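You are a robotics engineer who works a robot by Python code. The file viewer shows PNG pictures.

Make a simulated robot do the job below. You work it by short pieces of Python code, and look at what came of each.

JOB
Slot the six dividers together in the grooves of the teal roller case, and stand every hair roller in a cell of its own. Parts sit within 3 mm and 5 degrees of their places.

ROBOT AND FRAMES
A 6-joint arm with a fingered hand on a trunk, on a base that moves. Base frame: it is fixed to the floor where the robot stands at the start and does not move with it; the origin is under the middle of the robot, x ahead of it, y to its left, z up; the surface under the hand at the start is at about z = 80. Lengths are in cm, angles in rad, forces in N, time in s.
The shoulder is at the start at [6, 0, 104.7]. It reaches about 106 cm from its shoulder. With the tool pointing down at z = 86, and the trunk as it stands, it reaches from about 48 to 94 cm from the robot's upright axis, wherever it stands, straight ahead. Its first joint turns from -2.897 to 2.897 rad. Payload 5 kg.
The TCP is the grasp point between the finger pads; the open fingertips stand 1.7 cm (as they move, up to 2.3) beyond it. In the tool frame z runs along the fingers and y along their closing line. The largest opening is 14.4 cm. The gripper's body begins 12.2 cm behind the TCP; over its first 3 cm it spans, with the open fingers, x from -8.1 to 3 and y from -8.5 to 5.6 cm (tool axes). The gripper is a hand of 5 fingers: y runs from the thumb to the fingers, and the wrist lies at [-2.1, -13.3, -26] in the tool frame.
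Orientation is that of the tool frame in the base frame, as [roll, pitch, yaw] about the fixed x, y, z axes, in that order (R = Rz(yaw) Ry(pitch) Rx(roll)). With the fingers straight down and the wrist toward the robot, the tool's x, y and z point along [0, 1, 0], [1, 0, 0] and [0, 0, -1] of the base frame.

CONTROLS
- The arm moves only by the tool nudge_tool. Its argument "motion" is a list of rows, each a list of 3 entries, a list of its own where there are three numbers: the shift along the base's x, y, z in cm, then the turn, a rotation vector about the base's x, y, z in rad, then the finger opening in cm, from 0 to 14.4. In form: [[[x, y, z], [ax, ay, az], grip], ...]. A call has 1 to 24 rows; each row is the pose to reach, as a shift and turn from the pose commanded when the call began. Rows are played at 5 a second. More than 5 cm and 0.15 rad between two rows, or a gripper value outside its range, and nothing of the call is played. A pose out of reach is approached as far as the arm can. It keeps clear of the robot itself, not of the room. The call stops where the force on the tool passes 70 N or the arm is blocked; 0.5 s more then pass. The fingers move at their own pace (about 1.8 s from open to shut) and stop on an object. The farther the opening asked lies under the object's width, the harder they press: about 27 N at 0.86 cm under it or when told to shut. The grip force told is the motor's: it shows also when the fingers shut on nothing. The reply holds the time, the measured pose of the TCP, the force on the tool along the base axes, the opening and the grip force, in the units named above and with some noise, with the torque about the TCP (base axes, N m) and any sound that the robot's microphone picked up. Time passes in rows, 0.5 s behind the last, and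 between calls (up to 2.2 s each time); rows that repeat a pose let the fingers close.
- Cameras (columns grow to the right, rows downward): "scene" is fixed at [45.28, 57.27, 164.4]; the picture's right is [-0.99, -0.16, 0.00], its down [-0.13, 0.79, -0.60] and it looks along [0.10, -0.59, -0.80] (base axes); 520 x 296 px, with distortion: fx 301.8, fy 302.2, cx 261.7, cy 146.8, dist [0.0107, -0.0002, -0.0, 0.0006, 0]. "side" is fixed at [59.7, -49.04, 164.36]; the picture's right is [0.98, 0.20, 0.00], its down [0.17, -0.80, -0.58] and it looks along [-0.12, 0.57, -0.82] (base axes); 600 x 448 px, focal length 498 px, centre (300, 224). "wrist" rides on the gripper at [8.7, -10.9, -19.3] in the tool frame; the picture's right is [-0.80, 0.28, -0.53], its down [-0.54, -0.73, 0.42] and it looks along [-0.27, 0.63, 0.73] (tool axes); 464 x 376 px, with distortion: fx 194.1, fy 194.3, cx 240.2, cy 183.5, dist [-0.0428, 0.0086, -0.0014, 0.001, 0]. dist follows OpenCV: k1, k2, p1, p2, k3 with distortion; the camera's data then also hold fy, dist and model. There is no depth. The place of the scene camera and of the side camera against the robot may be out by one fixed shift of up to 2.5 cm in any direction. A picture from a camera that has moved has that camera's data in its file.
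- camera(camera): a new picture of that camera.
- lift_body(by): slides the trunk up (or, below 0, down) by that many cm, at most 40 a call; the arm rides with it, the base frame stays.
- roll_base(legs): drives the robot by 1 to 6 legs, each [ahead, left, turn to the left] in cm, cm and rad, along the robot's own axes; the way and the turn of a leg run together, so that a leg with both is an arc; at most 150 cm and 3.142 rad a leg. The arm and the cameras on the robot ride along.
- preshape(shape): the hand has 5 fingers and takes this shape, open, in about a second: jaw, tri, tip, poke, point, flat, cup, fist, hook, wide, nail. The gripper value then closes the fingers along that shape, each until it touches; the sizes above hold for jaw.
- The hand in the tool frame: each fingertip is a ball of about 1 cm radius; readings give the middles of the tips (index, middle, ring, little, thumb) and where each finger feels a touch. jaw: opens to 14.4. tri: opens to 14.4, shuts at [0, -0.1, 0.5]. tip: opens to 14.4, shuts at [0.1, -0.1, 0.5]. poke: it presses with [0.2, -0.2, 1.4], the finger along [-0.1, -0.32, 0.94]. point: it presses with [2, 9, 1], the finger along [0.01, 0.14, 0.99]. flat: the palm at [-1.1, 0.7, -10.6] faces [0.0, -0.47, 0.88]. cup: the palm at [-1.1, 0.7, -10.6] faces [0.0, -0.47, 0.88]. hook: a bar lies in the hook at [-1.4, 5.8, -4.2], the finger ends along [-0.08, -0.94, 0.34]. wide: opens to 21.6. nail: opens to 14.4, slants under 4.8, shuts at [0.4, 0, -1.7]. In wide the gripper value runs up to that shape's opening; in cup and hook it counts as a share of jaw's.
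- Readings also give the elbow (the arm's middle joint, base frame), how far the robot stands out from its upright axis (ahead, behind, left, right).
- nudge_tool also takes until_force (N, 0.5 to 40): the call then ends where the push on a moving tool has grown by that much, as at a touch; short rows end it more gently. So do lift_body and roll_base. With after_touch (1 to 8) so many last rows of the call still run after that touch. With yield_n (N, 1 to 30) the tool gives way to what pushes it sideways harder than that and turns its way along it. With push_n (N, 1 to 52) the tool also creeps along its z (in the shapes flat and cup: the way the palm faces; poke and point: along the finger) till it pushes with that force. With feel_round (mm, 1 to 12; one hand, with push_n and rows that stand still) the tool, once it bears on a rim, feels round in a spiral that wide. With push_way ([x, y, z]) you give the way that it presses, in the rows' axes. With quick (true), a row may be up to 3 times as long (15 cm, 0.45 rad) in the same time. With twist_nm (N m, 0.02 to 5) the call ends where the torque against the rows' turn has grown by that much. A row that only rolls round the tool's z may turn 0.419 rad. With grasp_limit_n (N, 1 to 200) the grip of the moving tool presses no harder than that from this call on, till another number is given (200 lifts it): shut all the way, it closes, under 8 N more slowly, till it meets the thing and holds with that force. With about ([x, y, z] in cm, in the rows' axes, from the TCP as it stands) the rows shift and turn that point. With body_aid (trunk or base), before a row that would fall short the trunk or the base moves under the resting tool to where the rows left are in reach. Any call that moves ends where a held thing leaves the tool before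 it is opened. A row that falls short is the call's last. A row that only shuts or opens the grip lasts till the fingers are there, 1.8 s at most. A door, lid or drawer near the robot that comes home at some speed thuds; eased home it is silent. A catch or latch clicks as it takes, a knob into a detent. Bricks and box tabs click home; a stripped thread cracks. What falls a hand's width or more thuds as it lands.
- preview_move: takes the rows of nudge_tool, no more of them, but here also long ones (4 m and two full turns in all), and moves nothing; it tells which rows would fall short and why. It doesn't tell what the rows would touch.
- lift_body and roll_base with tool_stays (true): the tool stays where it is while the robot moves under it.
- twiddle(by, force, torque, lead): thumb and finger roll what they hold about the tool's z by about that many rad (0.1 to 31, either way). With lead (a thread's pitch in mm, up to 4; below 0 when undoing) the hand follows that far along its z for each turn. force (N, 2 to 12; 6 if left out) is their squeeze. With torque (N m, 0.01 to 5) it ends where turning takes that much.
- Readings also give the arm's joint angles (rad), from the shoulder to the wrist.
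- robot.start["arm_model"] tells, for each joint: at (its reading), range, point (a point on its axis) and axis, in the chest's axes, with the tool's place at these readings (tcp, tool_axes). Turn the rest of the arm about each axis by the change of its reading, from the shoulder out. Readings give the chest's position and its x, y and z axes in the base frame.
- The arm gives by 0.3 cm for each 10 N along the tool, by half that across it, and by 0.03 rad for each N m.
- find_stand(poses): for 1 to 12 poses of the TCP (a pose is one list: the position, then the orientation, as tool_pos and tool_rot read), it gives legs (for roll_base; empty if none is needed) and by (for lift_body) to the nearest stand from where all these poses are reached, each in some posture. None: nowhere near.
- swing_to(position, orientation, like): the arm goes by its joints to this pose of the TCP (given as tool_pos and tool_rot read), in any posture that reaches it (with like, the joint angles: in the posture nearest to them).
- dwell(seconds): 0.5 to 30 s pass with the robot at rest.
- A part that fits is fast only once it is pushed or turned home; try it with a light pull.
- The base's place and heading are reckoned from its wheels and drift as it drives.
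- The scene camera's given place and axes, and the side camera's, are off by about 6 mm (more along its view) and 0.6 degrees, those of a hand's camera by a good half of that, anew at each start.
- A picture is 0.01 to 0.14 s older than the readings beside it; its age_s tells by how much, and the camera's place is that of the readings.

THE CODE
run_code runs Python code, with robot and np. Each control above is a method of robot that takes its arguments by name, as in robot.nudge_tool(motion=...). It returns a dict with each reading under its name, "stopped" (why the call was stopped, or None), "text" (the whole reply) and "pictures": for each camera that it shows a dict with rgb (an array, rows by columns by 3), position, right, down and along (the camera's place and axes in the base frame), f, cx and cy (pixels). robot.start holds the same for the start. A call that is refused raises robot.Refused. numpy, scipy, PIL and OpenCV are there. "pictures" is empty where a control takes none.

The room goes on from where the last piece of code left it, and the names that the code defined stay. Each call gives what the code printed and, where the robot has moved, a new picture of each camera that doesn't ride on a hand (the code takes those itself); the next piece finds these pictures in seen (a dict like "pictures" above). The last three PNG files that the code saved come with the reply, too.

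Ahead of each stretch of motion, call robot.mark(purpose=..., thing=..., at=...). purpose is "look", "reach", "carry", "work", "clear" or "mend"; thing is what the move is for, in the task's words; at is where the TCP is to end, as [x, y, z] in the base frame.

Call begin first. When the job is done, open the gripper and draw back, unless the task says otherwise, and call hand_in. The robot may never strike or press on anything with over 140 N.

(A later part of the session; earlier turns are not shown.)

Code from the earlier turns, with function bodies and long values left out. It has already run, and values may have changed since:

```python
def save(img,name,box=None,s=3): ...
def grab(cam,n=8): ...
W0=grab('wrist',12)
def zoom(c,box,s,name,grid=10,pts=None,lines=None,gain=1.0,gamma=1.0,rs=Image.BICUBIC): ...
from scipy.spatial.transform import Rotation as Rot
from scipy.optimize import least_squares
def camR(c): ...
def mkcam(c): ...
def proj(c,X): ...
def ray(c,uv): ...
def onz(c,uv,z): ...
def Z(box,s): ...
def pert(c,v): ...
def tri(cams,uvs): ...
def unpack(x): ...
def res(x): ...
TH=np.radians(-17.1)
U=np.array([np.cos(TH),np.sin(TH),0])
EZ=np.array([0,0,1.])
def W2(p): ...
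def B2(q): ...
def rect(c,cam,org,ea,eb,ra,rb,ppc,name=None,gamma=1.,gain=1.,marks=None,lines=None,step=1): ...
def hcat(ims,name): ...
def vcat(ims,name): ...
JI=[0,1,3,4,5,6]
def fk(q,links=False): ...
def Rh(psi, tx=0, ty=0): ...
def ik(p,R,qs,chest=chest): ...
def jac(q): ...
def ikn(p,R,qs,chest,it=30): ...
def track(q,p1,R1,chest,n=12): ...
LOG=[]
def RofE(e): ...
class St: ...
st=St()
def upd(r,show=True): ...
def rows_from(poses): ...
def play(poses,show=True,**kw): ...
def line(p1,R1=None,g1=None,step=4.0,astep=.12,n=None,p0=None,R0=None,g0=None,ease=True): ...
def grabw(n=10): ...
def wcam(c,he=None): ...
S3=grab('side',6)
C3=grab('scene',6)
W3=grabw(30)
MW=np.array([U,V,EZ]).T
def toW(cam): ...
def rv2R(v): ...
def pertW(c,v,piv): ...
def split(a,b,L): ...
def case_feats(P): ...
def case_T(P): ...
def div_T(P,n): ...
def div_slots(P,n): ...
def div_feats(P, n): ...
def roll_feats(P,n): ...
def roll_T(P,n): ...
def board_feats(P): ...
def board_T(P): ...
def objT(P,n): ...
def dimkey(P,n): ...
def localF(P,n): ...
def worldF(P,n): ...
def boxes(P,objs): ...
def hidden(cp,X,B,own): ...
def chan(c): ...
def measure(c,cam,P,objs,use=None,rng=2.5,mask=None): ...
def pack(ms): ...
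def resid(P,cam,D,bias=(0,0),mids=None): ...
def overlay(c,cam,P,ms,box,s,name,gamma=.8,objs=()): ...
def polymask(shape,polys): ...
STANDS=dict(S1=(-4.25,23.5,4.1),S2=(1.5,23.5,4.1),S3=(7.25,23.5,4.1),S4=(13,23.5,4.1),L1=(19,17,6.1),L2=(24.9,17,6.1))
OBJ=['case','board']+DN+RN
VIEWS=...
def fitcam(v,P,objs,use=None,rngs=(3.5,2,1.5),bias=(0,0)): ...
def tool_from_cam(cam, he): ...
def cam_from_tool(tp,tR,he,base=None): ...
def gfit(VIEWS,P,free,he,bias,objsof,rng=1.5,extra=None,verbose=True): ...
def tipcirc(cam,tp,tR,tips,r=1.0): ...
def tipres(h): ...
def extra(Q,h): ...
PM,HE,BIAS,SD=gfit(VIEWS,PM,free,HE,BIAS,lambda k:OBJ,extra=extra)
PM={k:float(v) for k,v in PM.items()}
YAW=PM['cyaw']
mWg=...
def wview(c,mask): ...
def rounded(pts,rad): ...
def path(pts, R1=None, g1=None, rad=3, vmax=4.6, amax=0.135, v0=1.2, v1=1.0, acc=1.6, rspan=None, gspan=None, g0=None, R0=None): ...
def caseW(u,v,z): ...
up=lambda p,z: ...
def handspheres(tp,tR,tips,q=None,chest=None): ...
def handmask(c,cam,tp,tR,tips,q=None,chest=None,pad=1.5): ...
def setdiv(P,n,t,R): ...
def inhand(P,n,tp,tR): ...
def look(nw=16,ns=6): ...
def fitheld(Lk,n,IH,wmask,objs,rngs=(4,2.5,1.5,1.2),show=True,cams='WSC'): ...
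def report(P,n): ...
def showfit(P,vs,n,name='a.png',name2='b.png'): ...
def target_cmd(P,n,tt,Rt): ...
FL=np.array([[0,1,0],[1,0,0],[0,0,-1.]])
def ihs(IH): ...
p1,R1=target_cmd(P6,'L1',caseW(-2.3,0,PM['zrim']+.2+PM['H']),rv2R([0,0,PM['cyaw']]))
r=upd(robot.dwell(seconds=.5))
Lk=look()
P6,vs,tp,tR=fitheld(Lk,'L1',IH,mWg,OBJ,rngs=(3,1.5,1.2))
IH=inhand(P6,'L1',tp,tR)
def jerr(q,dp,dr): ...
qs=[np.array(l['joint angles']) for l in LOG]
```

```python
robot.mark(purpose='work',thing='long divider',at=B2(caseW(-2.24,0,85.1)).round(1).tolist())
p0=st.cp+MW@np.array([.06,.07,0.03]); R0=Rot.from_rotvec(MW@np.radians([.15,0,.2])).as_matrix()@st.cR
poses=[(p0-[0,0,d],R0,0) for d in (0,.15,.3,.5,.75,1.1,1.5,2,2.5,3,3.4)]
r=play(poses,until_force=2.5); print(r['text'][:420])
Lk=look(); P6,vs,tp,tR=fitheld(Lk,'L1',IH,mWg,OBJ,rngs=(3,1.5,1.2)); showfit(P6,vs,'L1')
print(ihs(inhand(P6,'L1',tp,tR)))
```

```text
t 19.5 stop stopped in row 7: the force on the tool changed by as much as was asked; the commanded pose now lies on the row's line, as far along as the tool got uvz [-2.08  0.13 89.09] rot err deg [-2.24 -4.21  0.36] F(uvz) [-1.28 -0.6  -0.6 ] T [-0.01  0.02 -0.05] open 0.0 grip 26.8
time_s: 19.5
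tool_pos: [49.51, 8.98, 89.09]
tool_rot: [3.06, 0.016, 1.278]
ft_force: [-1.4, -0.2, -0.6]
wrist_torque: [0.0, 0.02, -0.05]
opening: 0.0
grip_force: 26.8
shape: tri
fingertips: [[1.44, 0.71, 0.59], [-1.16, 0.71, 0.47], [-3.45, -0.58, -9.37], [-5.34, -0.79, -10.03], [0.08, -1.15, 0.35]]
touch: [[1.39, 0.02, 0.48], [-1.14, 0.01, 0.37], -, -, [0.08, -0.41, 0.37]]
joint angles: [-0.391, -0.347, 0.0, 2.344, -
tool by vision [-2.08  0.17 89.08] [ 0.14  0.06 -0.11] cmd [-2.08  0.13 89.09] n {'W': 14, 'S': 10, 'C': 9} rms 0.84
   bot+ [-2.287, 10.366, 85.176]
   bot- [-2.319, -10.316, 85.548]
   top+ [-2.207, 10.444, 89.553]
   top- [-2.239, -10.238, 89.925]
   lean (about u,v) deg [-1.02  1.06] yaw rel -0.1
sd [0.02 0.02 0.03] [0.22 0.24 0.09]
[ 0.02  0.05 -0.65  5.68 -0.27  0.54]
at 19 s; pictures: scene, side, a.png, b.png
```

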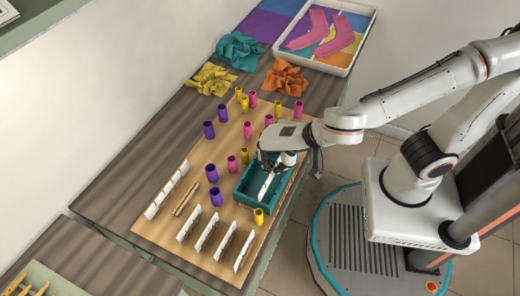

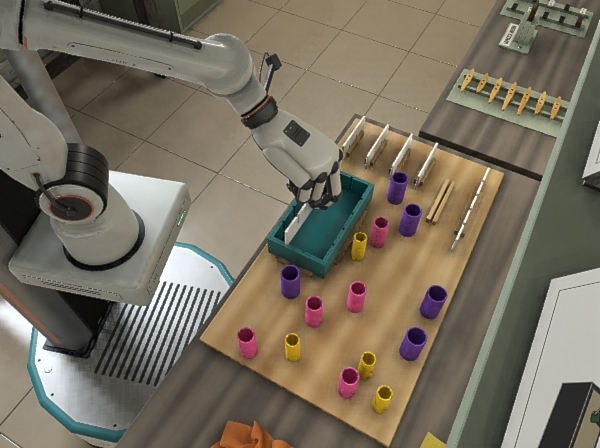

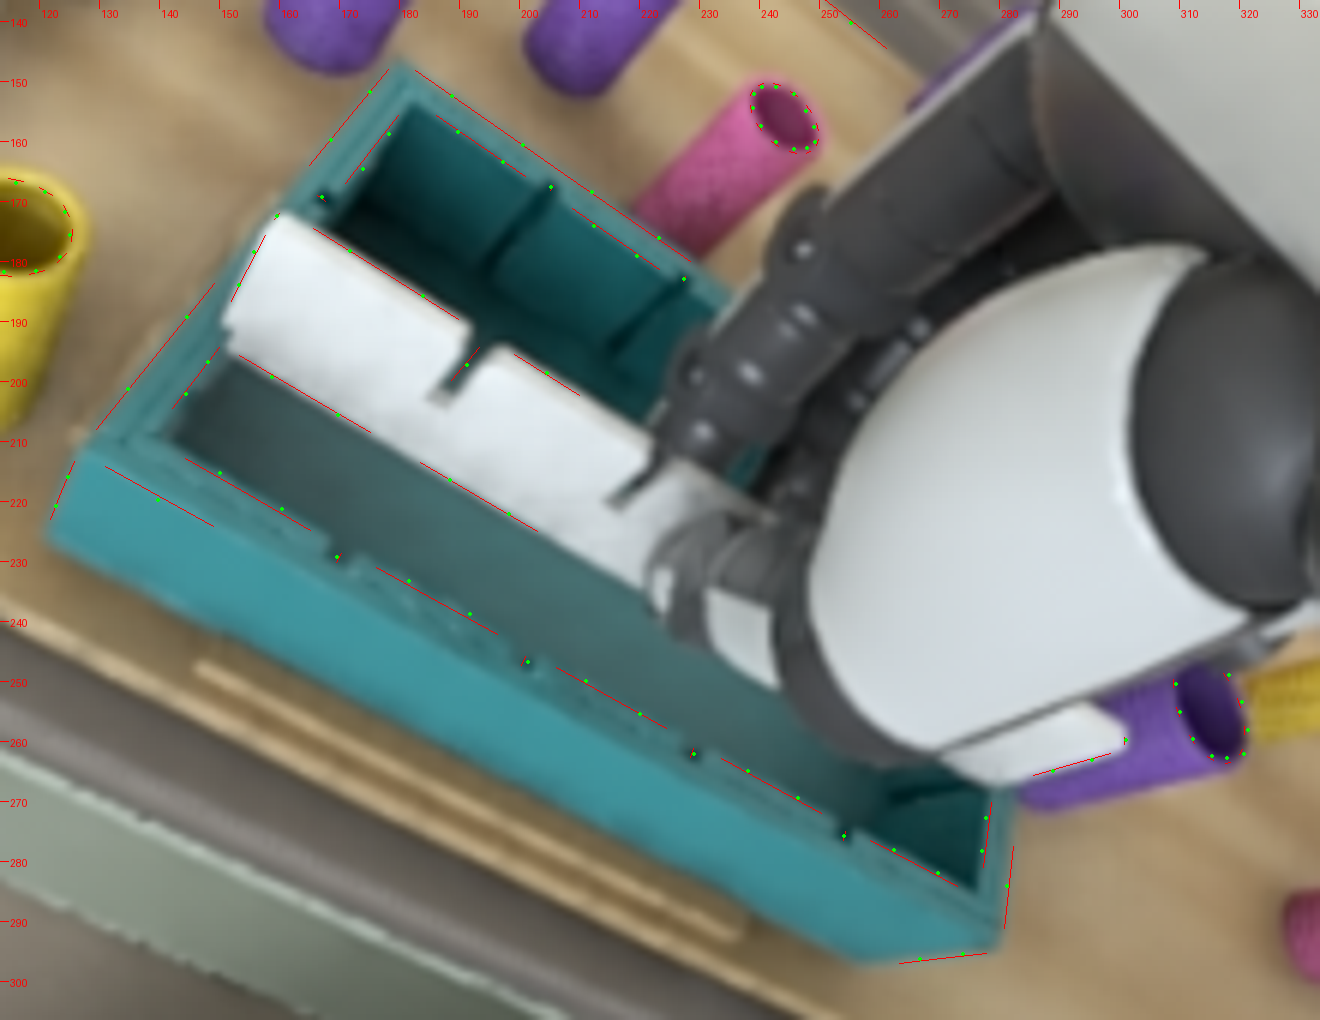

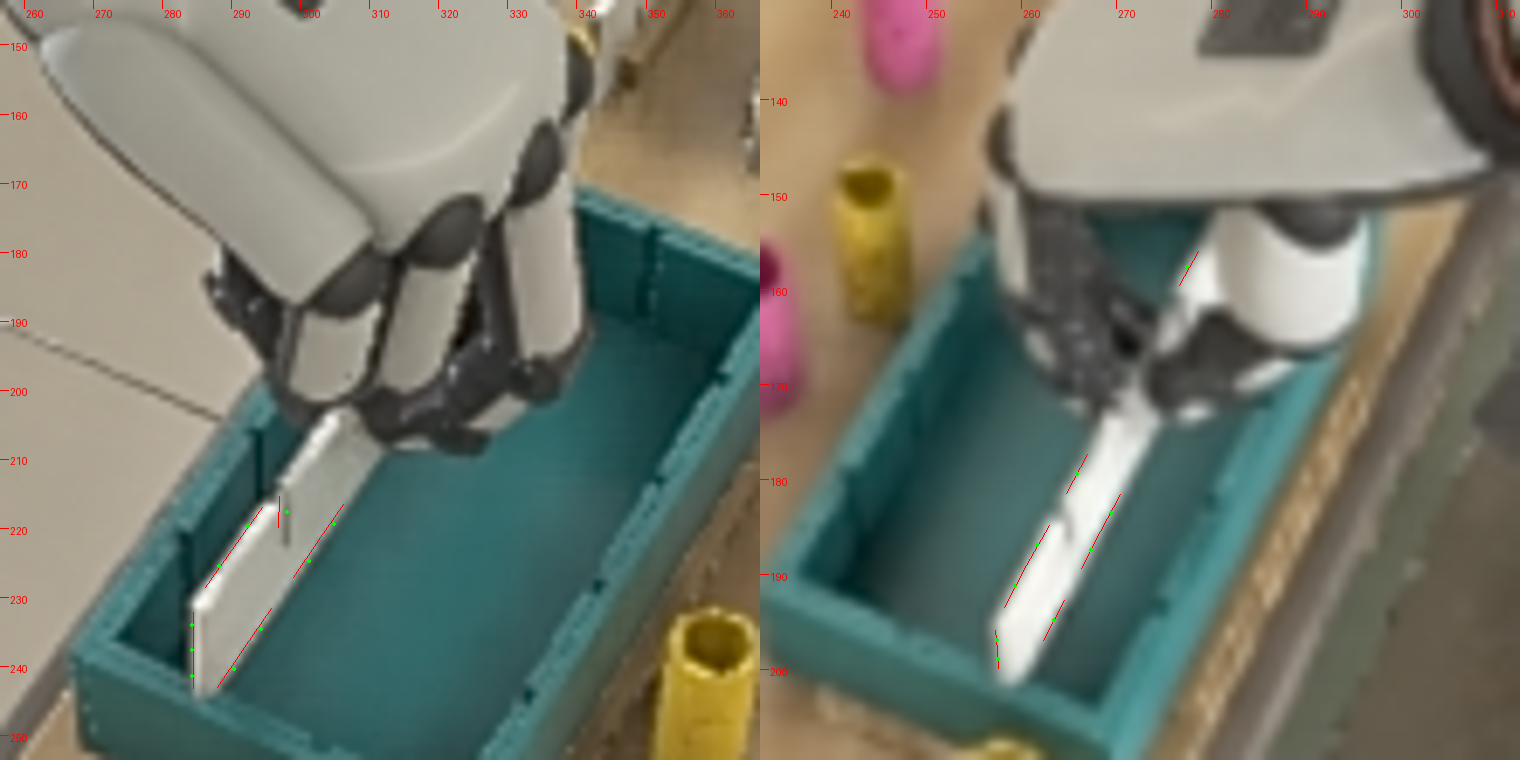

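```python
IH=inhand(P6,'L1',tp,tR)
p0=st.cp+MW@np.array([-.07,-.03,0]); R0=Rot.from_rotvec(MW@np.radians([.9,-.5,.1])).as_matrix()@st.cR
poses=[(p0-[0,0,d],R0,0) for d in (.2,.7,1.2,1.7,2.2,2.7,3.1,3.4,3.7,3.9,4.1,4.25)]
r=play(poses,until_force=4); print(r['fingertips'],r['touch'])
Lk=look(); P6,vs,tp,tR=fitheld(Lk,'L1',IH,mWg,OBJ,rngs=(3,1.5,1.2)); showfit(P6,vs,'L1')
print(ihs(inhand(P6,'L1',tp,tR)))
```

```text
t 22.3 stop stopped in row 12: the force on the tool changed by as much as was asked; the commanded pose now lies on the row's line, as far along as the tool got uvz [-2.04  0.2  85.32] rot err deg [-0.99 -4.88  0.65] F(uvz) [ 0.44 -1.43  1.8 ] T [ 0.01  0.06 -0.07] open 0.0 grip 27.2
[[1.44, 0.71, 0.59], [-1.16, 0.71, 0.47], [-3.45, -0.58, -9.37], [-5.34, -0.79, -10.03], [0.08, -1.15, 0.35]] [[1.4, -0.01, 0.48], [-1.17, 0.02, 0.37], None, None, [0.12, -0.55, 0.3]]
tool by vision [-2.13  0.16 85.37] [ 0.11 -0.02 -0.1 ] cmd [-2.04  0.2  85.32] n {'W': 8, 'S': 4, 'C': 6} rms 0.77
   bot+ [-2.202, 10.371, 81.58]
   bot- [-2.307, -10.314, 81.67]
   top+ [-2.16, 10.389, 85.958]
   top- [-2.265, -10.295, 86.048]
   lean (about u,v) deg [-0.24  0.55] yaw rel -0.29
sd [0.02 0.04 0.04] [0.31 0.22 0.17]
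[-0.01  0.12 -0.63  5.53 -0.86  1.07]
at 22 s; pictures: scene, side, a.png, b.png
```

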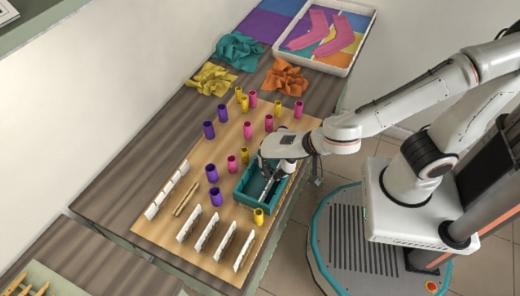

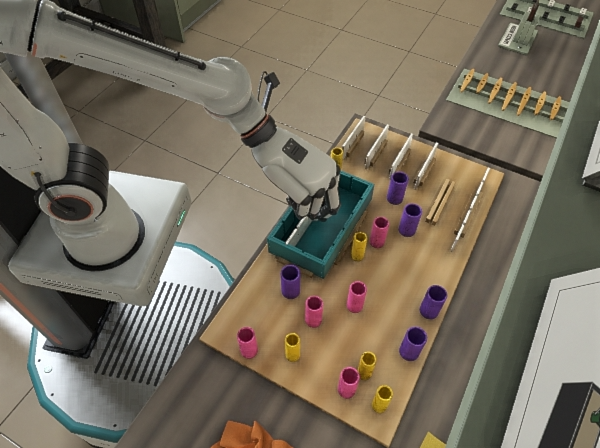

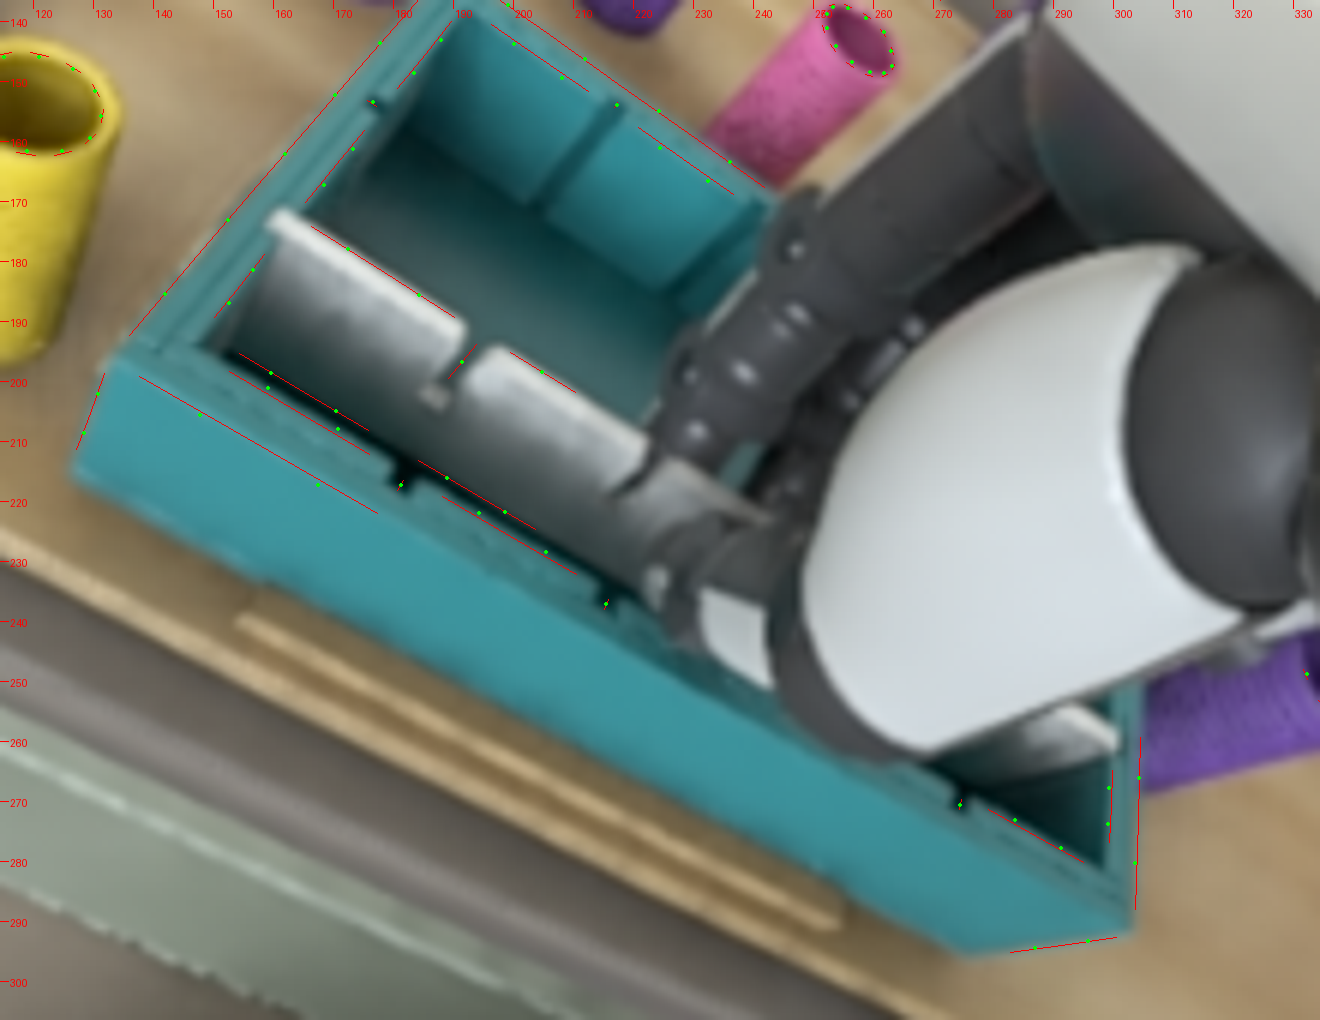

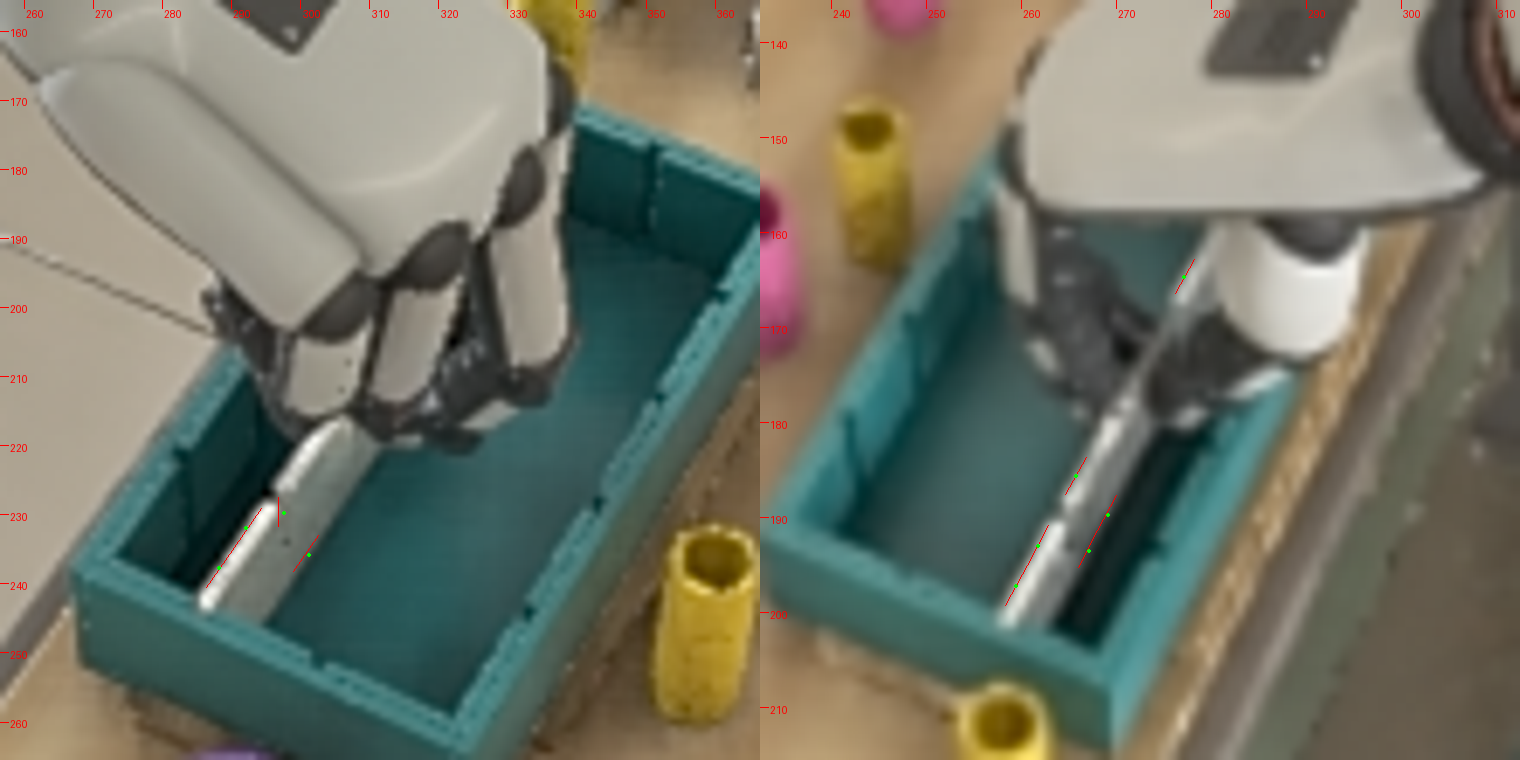

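```python
st.cR=Rot.from_rotvec(MW@np.radians([.9,-.5,.1])).as_matrix()@Rot.from_rotvec(MW@np.radians([.15,0,.2])).as_matrix()@R1
st.cp=B2([-2.13,.07,85.34])
def play(poses,show=True,**kw):
    r=robot.nudge_tool(motion=rows_from(poses),**kw); upd(r,False)
    if r['stopped'] is None:
        st.cp=np.array(poses[-1][0],float); st.cR=poses[-1][1]; st.g=poses[-1][2]
    else:
        import re
        m=re.search(r'row (\d+)',r['stopped']); k=min(int(m.group(1)),len(poses)) if m else len(poses)
        if 'on the row' in r['stopped']:
            a=poses[k-2] if k>1 else (st.cp,st.cR,st.g); b=poses[k-1]; d=b[0]-a[0]
            s=(st.p-a[0])@d/max(d@d,1e-9) if d@d>1e-6 else 1
            st.cp=a[0]+s*d; st.cR=Rot.from_rotvec(Rot.from_matrix(b[1]@a[1].T).as_rotvec()*np.clip(s,0,1)).as_matrix()@a[1]
        else: st.cp=st.p.copy(); st.cR=st.R.copy()
        st.g=poses[k-1][2]
    if show: print('t',r['time_s'],'stop',(r['stopped'] or '')[:70],'| uvz',W2(st.p),'cmd',W2(st.cp),'rot err',np.degrees(MW.T@Rot.from_matrix(st.R@st.cR.T).as_rotvec()),'F',MW.T@r['ft_force'],'T',MW.T@r['wrist_torque'],'open',r['opening'],'grip',r['grip_force'],r.get('sound',''))
    return r
def RW(a,b,c): return Rot.from_rotvec(MW@np.radians([a,b,c])).as_matrix()
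robot.mark(purpose='clear',thing='long divider',at=up(st.cp,89).round(1).tolist())
pr=st.cp+.08*U
r=play([(pr,st.cR,1.0)]); print(r['fingertips'],r['touch'] if 'touch' in r else None)
Rg=RW(0,-4.8,0)@Rh(TH+YAW); pg=B2([PM['L2u']+.03,PM['L2v'],PM['L2z']-.62])
robot.mark(purpose='reach',thing='second long divider',at=pg.round(1).tolist())
poses=path([st.cp,up(st.cp,92),up(pg,92),pg],Rg,2.0,rad=[2.5,3],v0=.8,v1=.8,rspan=(3,4),gspan=(2.5,8))
r=play(poses)
Lk=look(8,6); zoom(Lk['W'],(120,140,320,310),5,'a.png')
hcat([zoom(Lk['S'],(255,150,385,290),6,None),zoom(Lk['C'],(215,125,310,235),8,None)],'b.png')
```

```text
t 23.8 stop  | uvz [-1.96  0.23 85.42] cmd [-2.05  0.07 85.34] rot err [ 0.11  0.47 -0.1 ] F [ 3.37 -0.43  3.6 ] T [-0.04  0.24 -0.09] open 1.18 grip 0.0 
[[1.41, 1.25, 0.53], [-1.22, 1.18, 0.54], [-3.45, -0.58, -9.37], [-5.34, -0.79, -10.03], [0.13, -1.61, 0.21]] [None, None, None, None, [0.03, -2.45, -0.43]]
t 26.7 stop  | uvz [25.36 17.06 84.66] cmd [25.22 16.99 84.68] rot err [-0.08 -0.1   0.11] F [ 0.57 -0.14  0.  ] T [0.   0.   0.01] open 1.82 grip 0.0
at 27 s; pictures: scene, side, a.png, b.png
```

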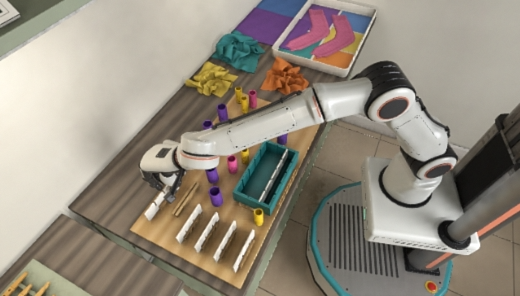

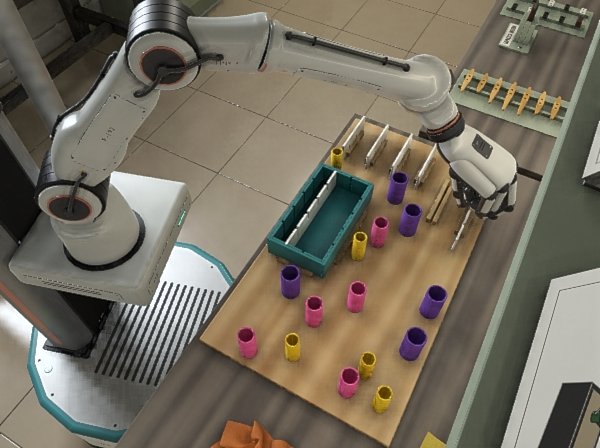

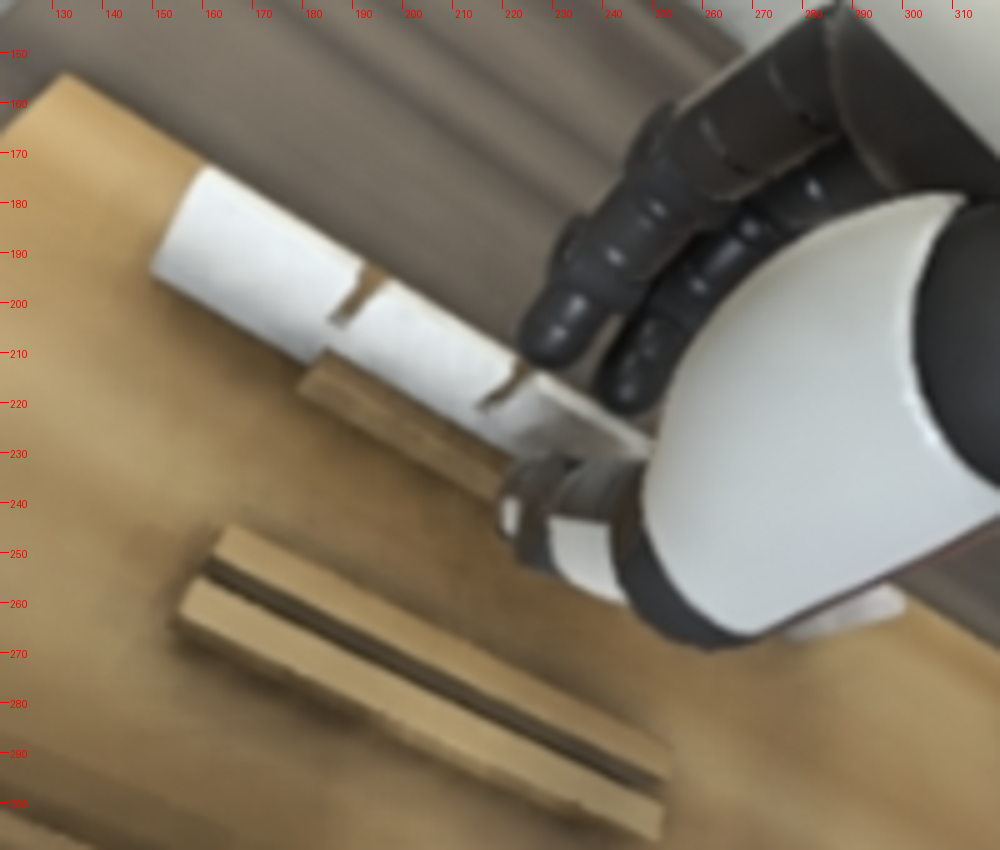

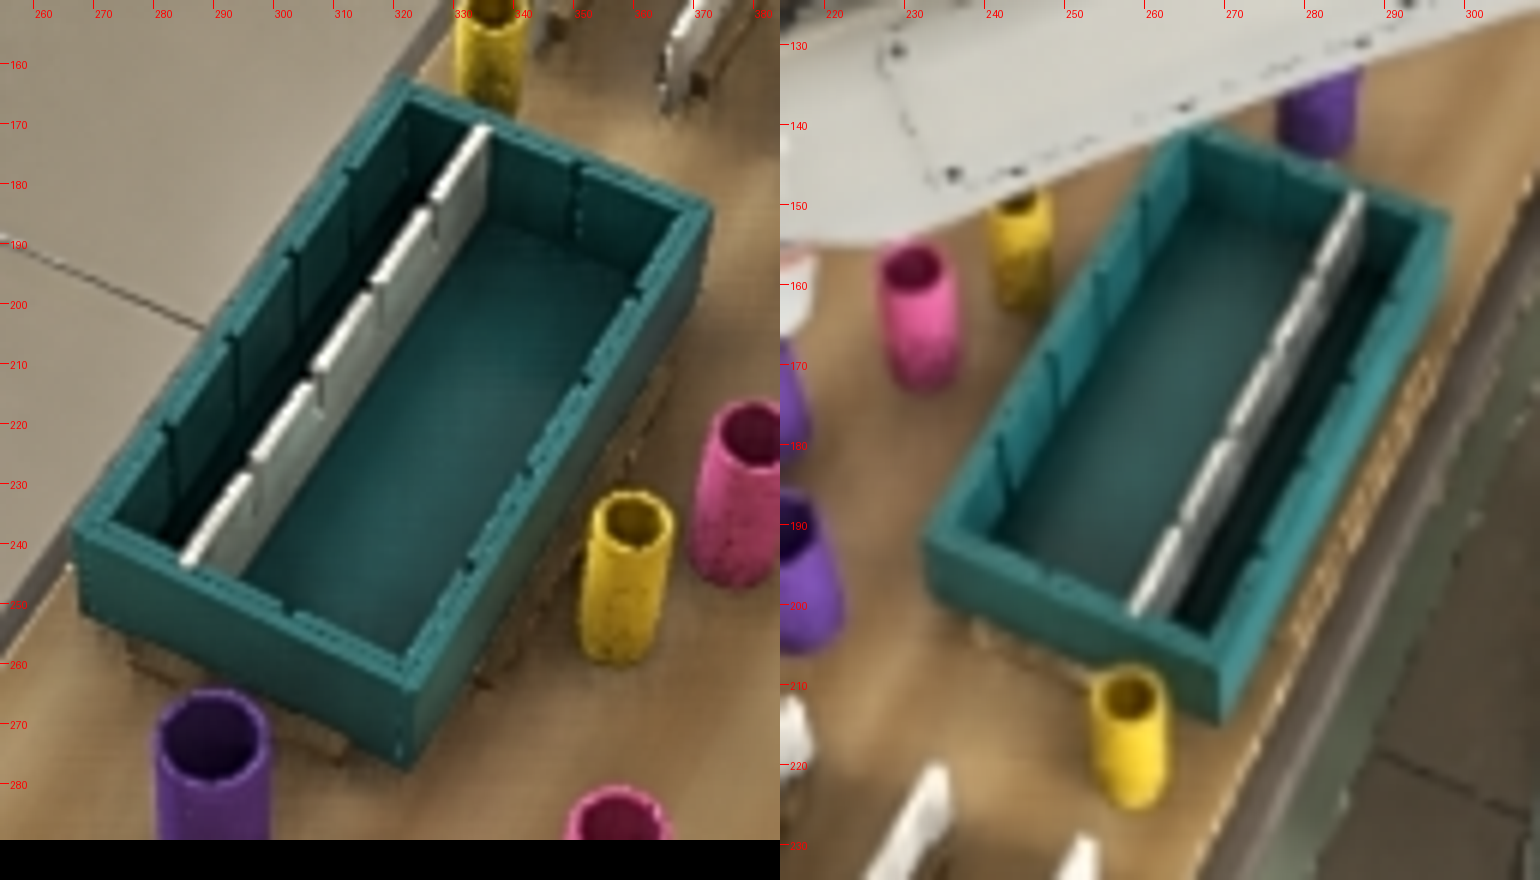

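```python
def fitstatic(Lk,P,free,objs,use,wmask=None,rngs=(2,1.5,1.2),prior=None,cams='SC',show=True):
    P=dict(P); vs={}; tp,tR=W2(Lk['W']['tp']),MW.T@Lk['W']['tR']
    if 'W' in cams:
        vw=wview(Lk['W'],wmask); fitcam(vw,P,objs,bias=BIAS[2],rngs=(3,1.5)); vs['W']=vw; c0=vw['cam']
    for k in 'SC':
        if k in cams: vs[k]=dict(c=Lk[k],cam=VIEWS[k]['cam'],mask=handmask(Lk[k],VIEWS[k]['cam'],tp,tR,Lk['tips'],Lk['q'],Lk['chest']))
    x00=np.array([P[k] for k in free]); sg=np.array([.03 if (k[-1] in 'abc' or k=='cyaw') else .5 for k in free]); dc=np.zeros(6); nf=len(free)
    for rng in rngs:
        Ds={}
        for k,v in vs.items():
            v['ms']=[m for m in measure(v['c'],v['cam'],P,objs,None if k=='W' else use,rng,v['mask']) if m[2]!='ro' and not(m[2]=='sl' and k!='W')]; Ds[k]=pack(v['ms'])
        def f(x):
            Q=dict(P); Q.update(zip(free,x[:nf])); mids={}
            return np.concatenate([resid(Q,pertW(c0,x[nf:],0) if k=='W' else v['cam'],Ds[k],BIAS['SCW'.index(k)],mids) for k,v in vs.items()]+[(x[:nf]-x00)/sg,x[nf:nf+3]/.2,x[nf+3:]/.01])
        s=least_squares(f,np.r_[[P[k] for k in free],dc],loss='cauchy',f_scale=2,x_scale='jac'); P.update(zip(free,map(float,s.x[:nf]))); dc=s.x[nf:]
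        if 'W' in cams: vw['cam']=pertW(c0,dc,0)
    sd=np.sqrt(np.diag(np.linalg.pinv(s.jac.T@s.jac)))
    if show: print({k:(round(P[k],4),round(float(e),3)) for k,e in zip(free,sd)})
    return P,vs
del STANDS['L1']; STANDS['L1']=(19.2,17,6.1)
setdiv(PM,'L1',caseW(-2.3,0,85.95),rv2R([0,0,PM['cyaw']]))
Lk0=dict(Lk); Lk0.update(S=S3,C=C3)
Lkref=dict(W=W3,S=S3,C=C3,tips=LOG[3]['fingertips'],q=np.array(LOG[3]['joint angles']),chest=np.array(LOG[3]['chest position']))
Pref,_=fitstatic(Lkref,PM,['cu','cv','cyaw'],[o for o in OBJ if o!='L1'],['case'])
P7,vs=fitstatic(Lk,PM,['cu','cv','cyaw','L1u','L1v','L1z','L1a','L1c'],OBJ,['case','L1']); report(P7,'L1')
v=vs['S']; overlay(v['c'],v['cam'],P7,v['ms'],(255,150,385,290),9,'a.png')
```

```text
{'cu': (0.1362, 0.005), 'cv': (0.0908, 0.007), 'cyaw': (-0.0038, 0.001)}
{'cu': (0.0925, 0.005), 'cv': (0.0879, 0.007), 'cyaw': (-0.0038, 0.001), 'L1u': (-2.1728, 0.01), 'L1v': (-0.0997, 0.093), 'L1z': (86.068, 0.033), 'L1a': (0.0057, 0.006), 'L1c': (-0.0074, 0.002)}
   bot+ [-2.227, 10.171, 81.749]
   bot- [-2.303, -10.513, 81.63]
   top+ [-2.226, 10.146, 86.127]
   top- [-2.303, -10.538, 86.009]
   lean (about u,v) deg [0.33 0.  ] yaw rel -0.21
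at 27 s; pictures: a.png
```

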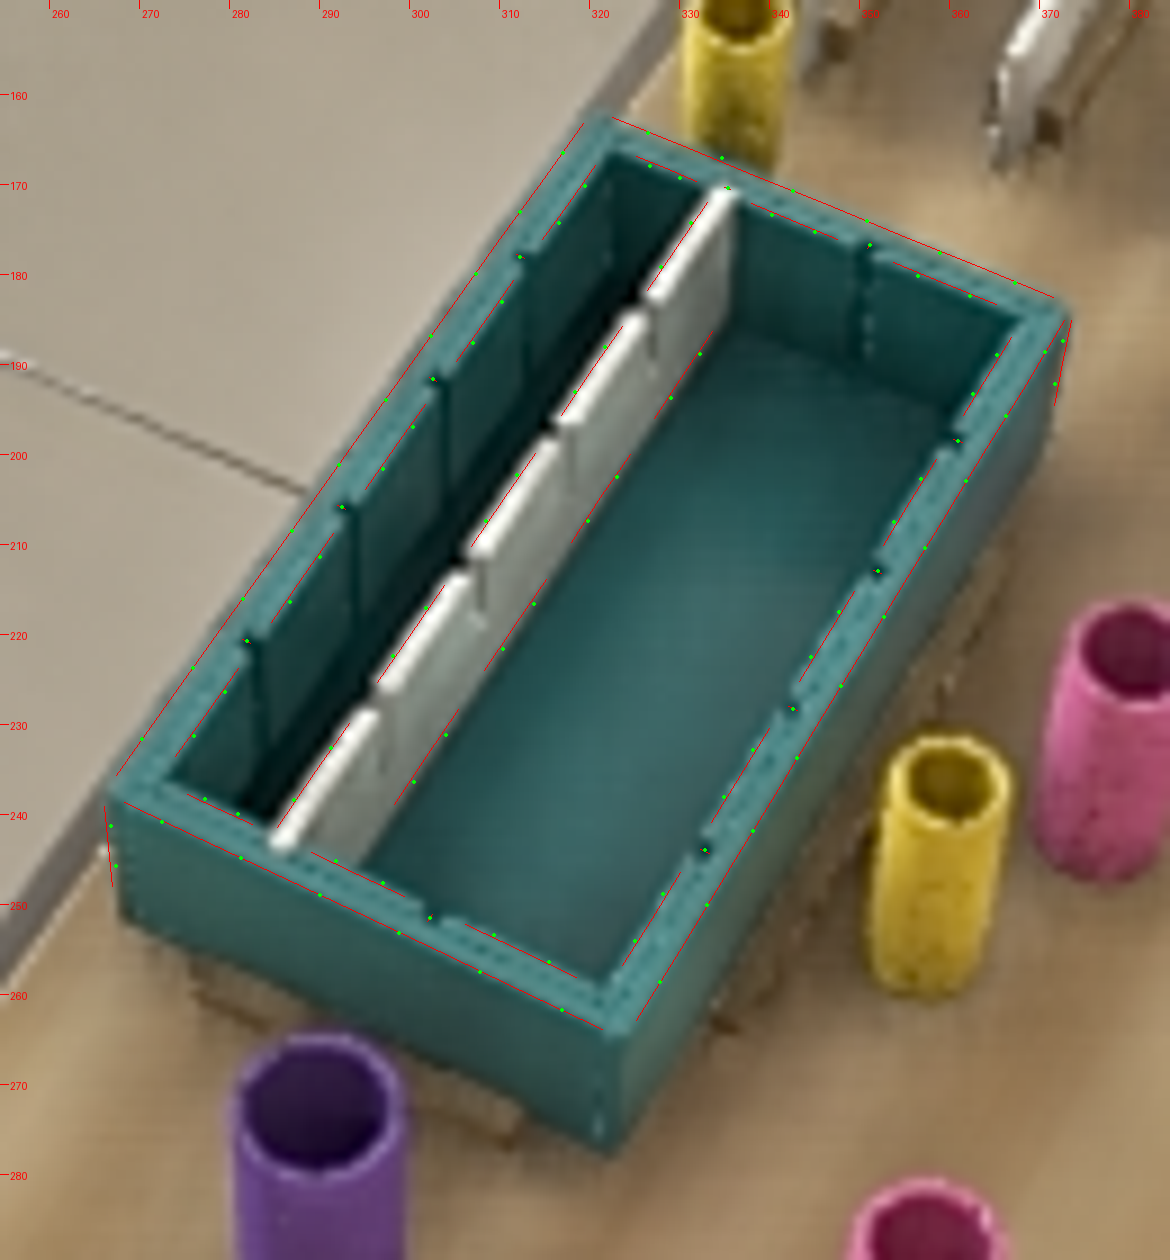

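```python
v=VIEWS['W2']; ims=[]
def rectW(c,cam,org,ea,eb,ra,rb,ppc,**k): return rect(c,cam,np.array(org,float),np.array(ea,float),np.array(eb,float),ra,rb,ppc,**k)
Rc=rv2R([0,0,PM['cyaw']])
for k in('W2','W0','W1'):
    v=VIEWS[k]; ims.append(rectW(v['c'],v['cam'],caseW(5.22,0,0),Rc[:,1],EZ,(-11,11),(80,87),50,gamma=.6,lines=[[(-11,81.6),(-9,81.6)],[(9,81.6),(11,81.6)],[(-1,81.6),(1,81.6)]]))
v=VIEWS['S']; ims.append(rectW(v['c'],v['cam'],caseW(0,10.08,0),Rc[:,0],EZ,(-11,11),(80,87),50,gamma=.6,lines=[[(-1,81.6),(1,81.6)]]))
vcat(ims,'a.png')
```

```text
at 27 s; pictures: a.png
```

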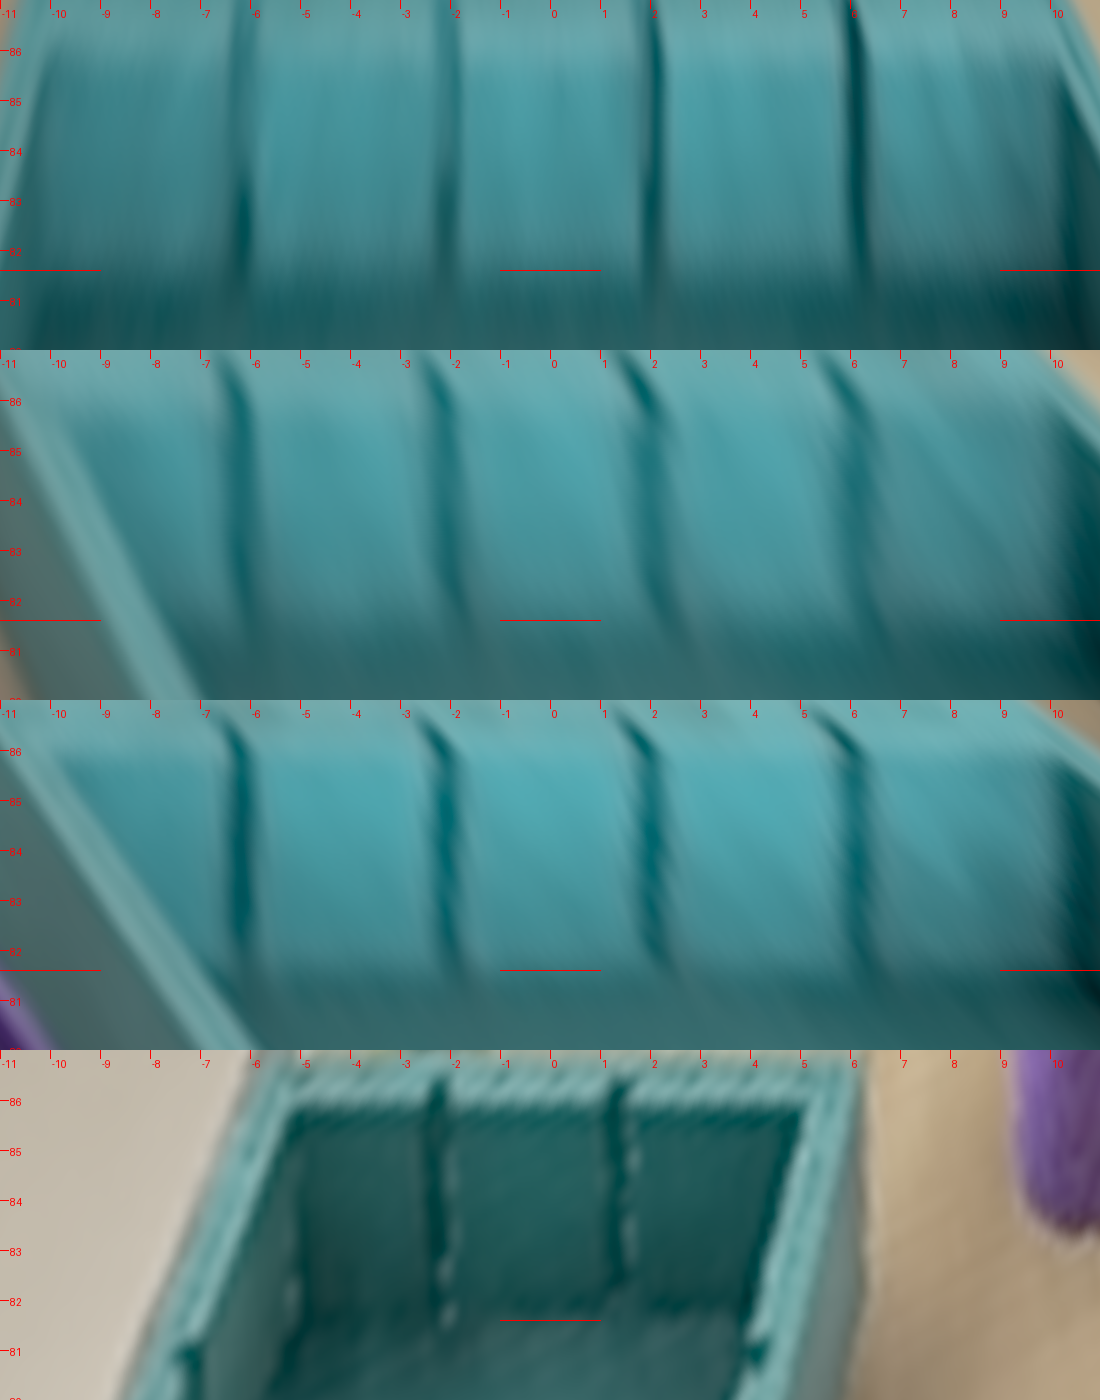

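```python
PM.update(cu=.095,cv=.088,cyaw=-.004); setdiv(PM,'L1',caseW(-2.3,0,86.0),rv2R([0,0,PM['cyaw']])); ZF=81.6
mWo=polymask(W0['rgb'].shape,[[(290,128),(312,124),(464,190),(464,376),(420,360),(332,242),(300,255),(270,270),(258,272),(238,262),(216,248),(216,228),(222,200),(230,178),(246,158)]])
vw=wview(Lk['W'],mWo); fitcam(vw,PM,OBJ,bias=BIAS[2]); tp,tR=tool_from_cam(vw['cam'],HE); print(tp,np.degrees(Rot.from_matrix(tR@(MW.T@st.cR).T).as_rotvec()),len(vw['ms']))
IHn=(np.array([-.03,.03,-.66]),IH[1])
du=PM['L2u']-(tp+tR@IHn[0])[0]; dv=PM['L2v']-(tp+tR@IHn[0])[1]; print(du,dv)
pg=st.cp+np.clip(du,-.2,.2)*U
r=play([(pg,st.cR,0)]); r=play([(pg,st.cR,0)]) if r['grip_force']<20 else r
print(r['fingertips'],r['touch'])
assert r['grip_force']>20 and r['touch'][4] is not None
W4b=grabw(10); vw=wview(W4b,mWg); fitcam(vw,PM,OBJ,use=[o for o in OBJ if o!='L2'],bias=BIAS[2]); tp,tR=tool_from_cam(vw['cam'],HE)
IH=inhand(PM,'L2',tp,tR); print(ihs(IH))
```

```text
[25.23 17.06 84.67] [ 0.04 -0.13  0.32] 51
-0.01537685593789817 -0.03860644563133775
t 28.4 stop  | uvz [25.27 17.17 84.63] cmd [25.2  16.99 84.68] rot err [-0.08 -0.1   0.05] F [-0.84  0.68 -0.7 ] T [ 0.01  0.04 -0.06] open 0.0 grip 26.8 
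[[1.15, 0.93, 0.56], [-1.24, 0.88, 0.52], [-3.5, -1.03, -8.56], [-5.11, -0.97, -9.52], [0.05, -0.96, 0.36]] [[1.19, 0.17, 0.54], [-1.31, 0.26, 0.43], None, None, [-0.1, -0.19, 0.57]]
[-0.14  0.11 -0.77  4.03  0.01  0.17]
at 28 s; pictures: scene, side
```

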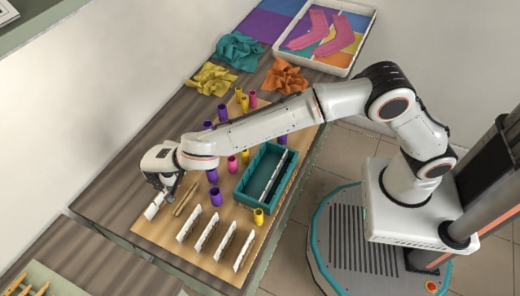

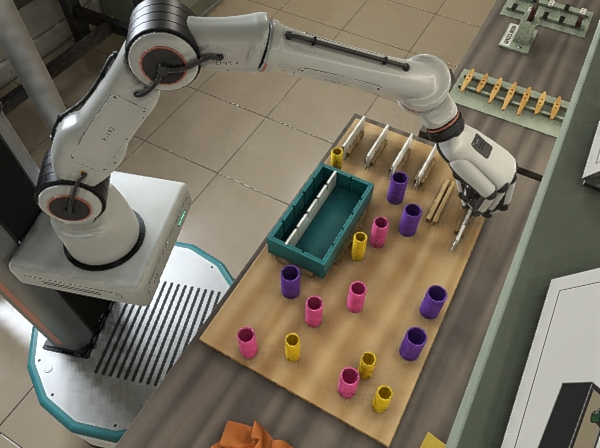

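```python
IH=(np.array([-.1,.06,-.7]),Rot.from_rotvec(np.radians([4.8,0,.3])).as_matrix()@FL)
def tool_for(IH,tt,Rt,off=(-.02,.11,.05)):
    tR=Rt@IH[1].T; tp=tt-tR@IH[0]; return B2(tp-np.array(off)),MW@tR
Rc=rv2R([0,0,PM['cyaw']])
ph,Rhv=tool_for(IH,caseW(1.3,0,PM['zrim']+.55+PM['H']),Rc); print(W2(ph),np.degrees(MW.T@Rot.from_matrix(Rhv@st.cR.T).as_rotvec()))
robot.mark(purpose='carry',thing='second long divider',at=(ph-[0,0,4.95]).round(1).tolist())
r=play(path([st.cp,up(st.cp,94),up(ph,94),ph],Rhv,rad=[2.5,2.5],v0=.8,v1=.6,rspan=(4,3))); r=upd(robot.dwell(seconds=.5),False); print(r['fingertips'])
Lk=look(); P6,vs,tp,tR=fitheld(Lk,'L2',IH,mWg,OBJ); showfit(P6,vs,'L2')
IH=inhand(P6,'L2',tp,tR); print(ihs(IH))
```

```text
[ 1.41  0.07 90.16] [-0.03  0.    0.31]
t 31.1 stop  | uvz [ 1.37  0.17 90.33] cmd [ 1.41  0.07 90.16] rot err [-0.16  0.01 -0.2 ] F [ 0.84  0.68 -1.  ] T [-0.03  0.03 -0.03] open 0.0 grip 27.1 
[[1.3, 0.75, 0.62], [-1.24, 0.88, 0.52], [-3.62, -0.61, -9.36], [-5.28, -0.83, -9.99], [-0.04, -1.03, 0.37]]
tool by vision [ 1.28  0.17 90.22] [-0.06  0.04 -0.11] cmd [ 1.41  0.07 90.16] n {'W': 16, 'S': 9, 'C': 11} rms 1.01
   bot+ [1.039, 10.341, 86.464]
   bot- [1.462, -10.34, 86.431]
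   top+ [1.191, 10.337, 90.84]
   top- [1.614, -10.344, 90.807]
   lean (about u,v) deg [0.06 1.99] yaw rel 1.17
sd [0.02 0.02 0.03] [0.23 0.23 0.09]
[-0.09  0.26 -0.58  6.74  0.19 -0.97]
at 32 s; pictures: scene, side, a.png, b.png
```

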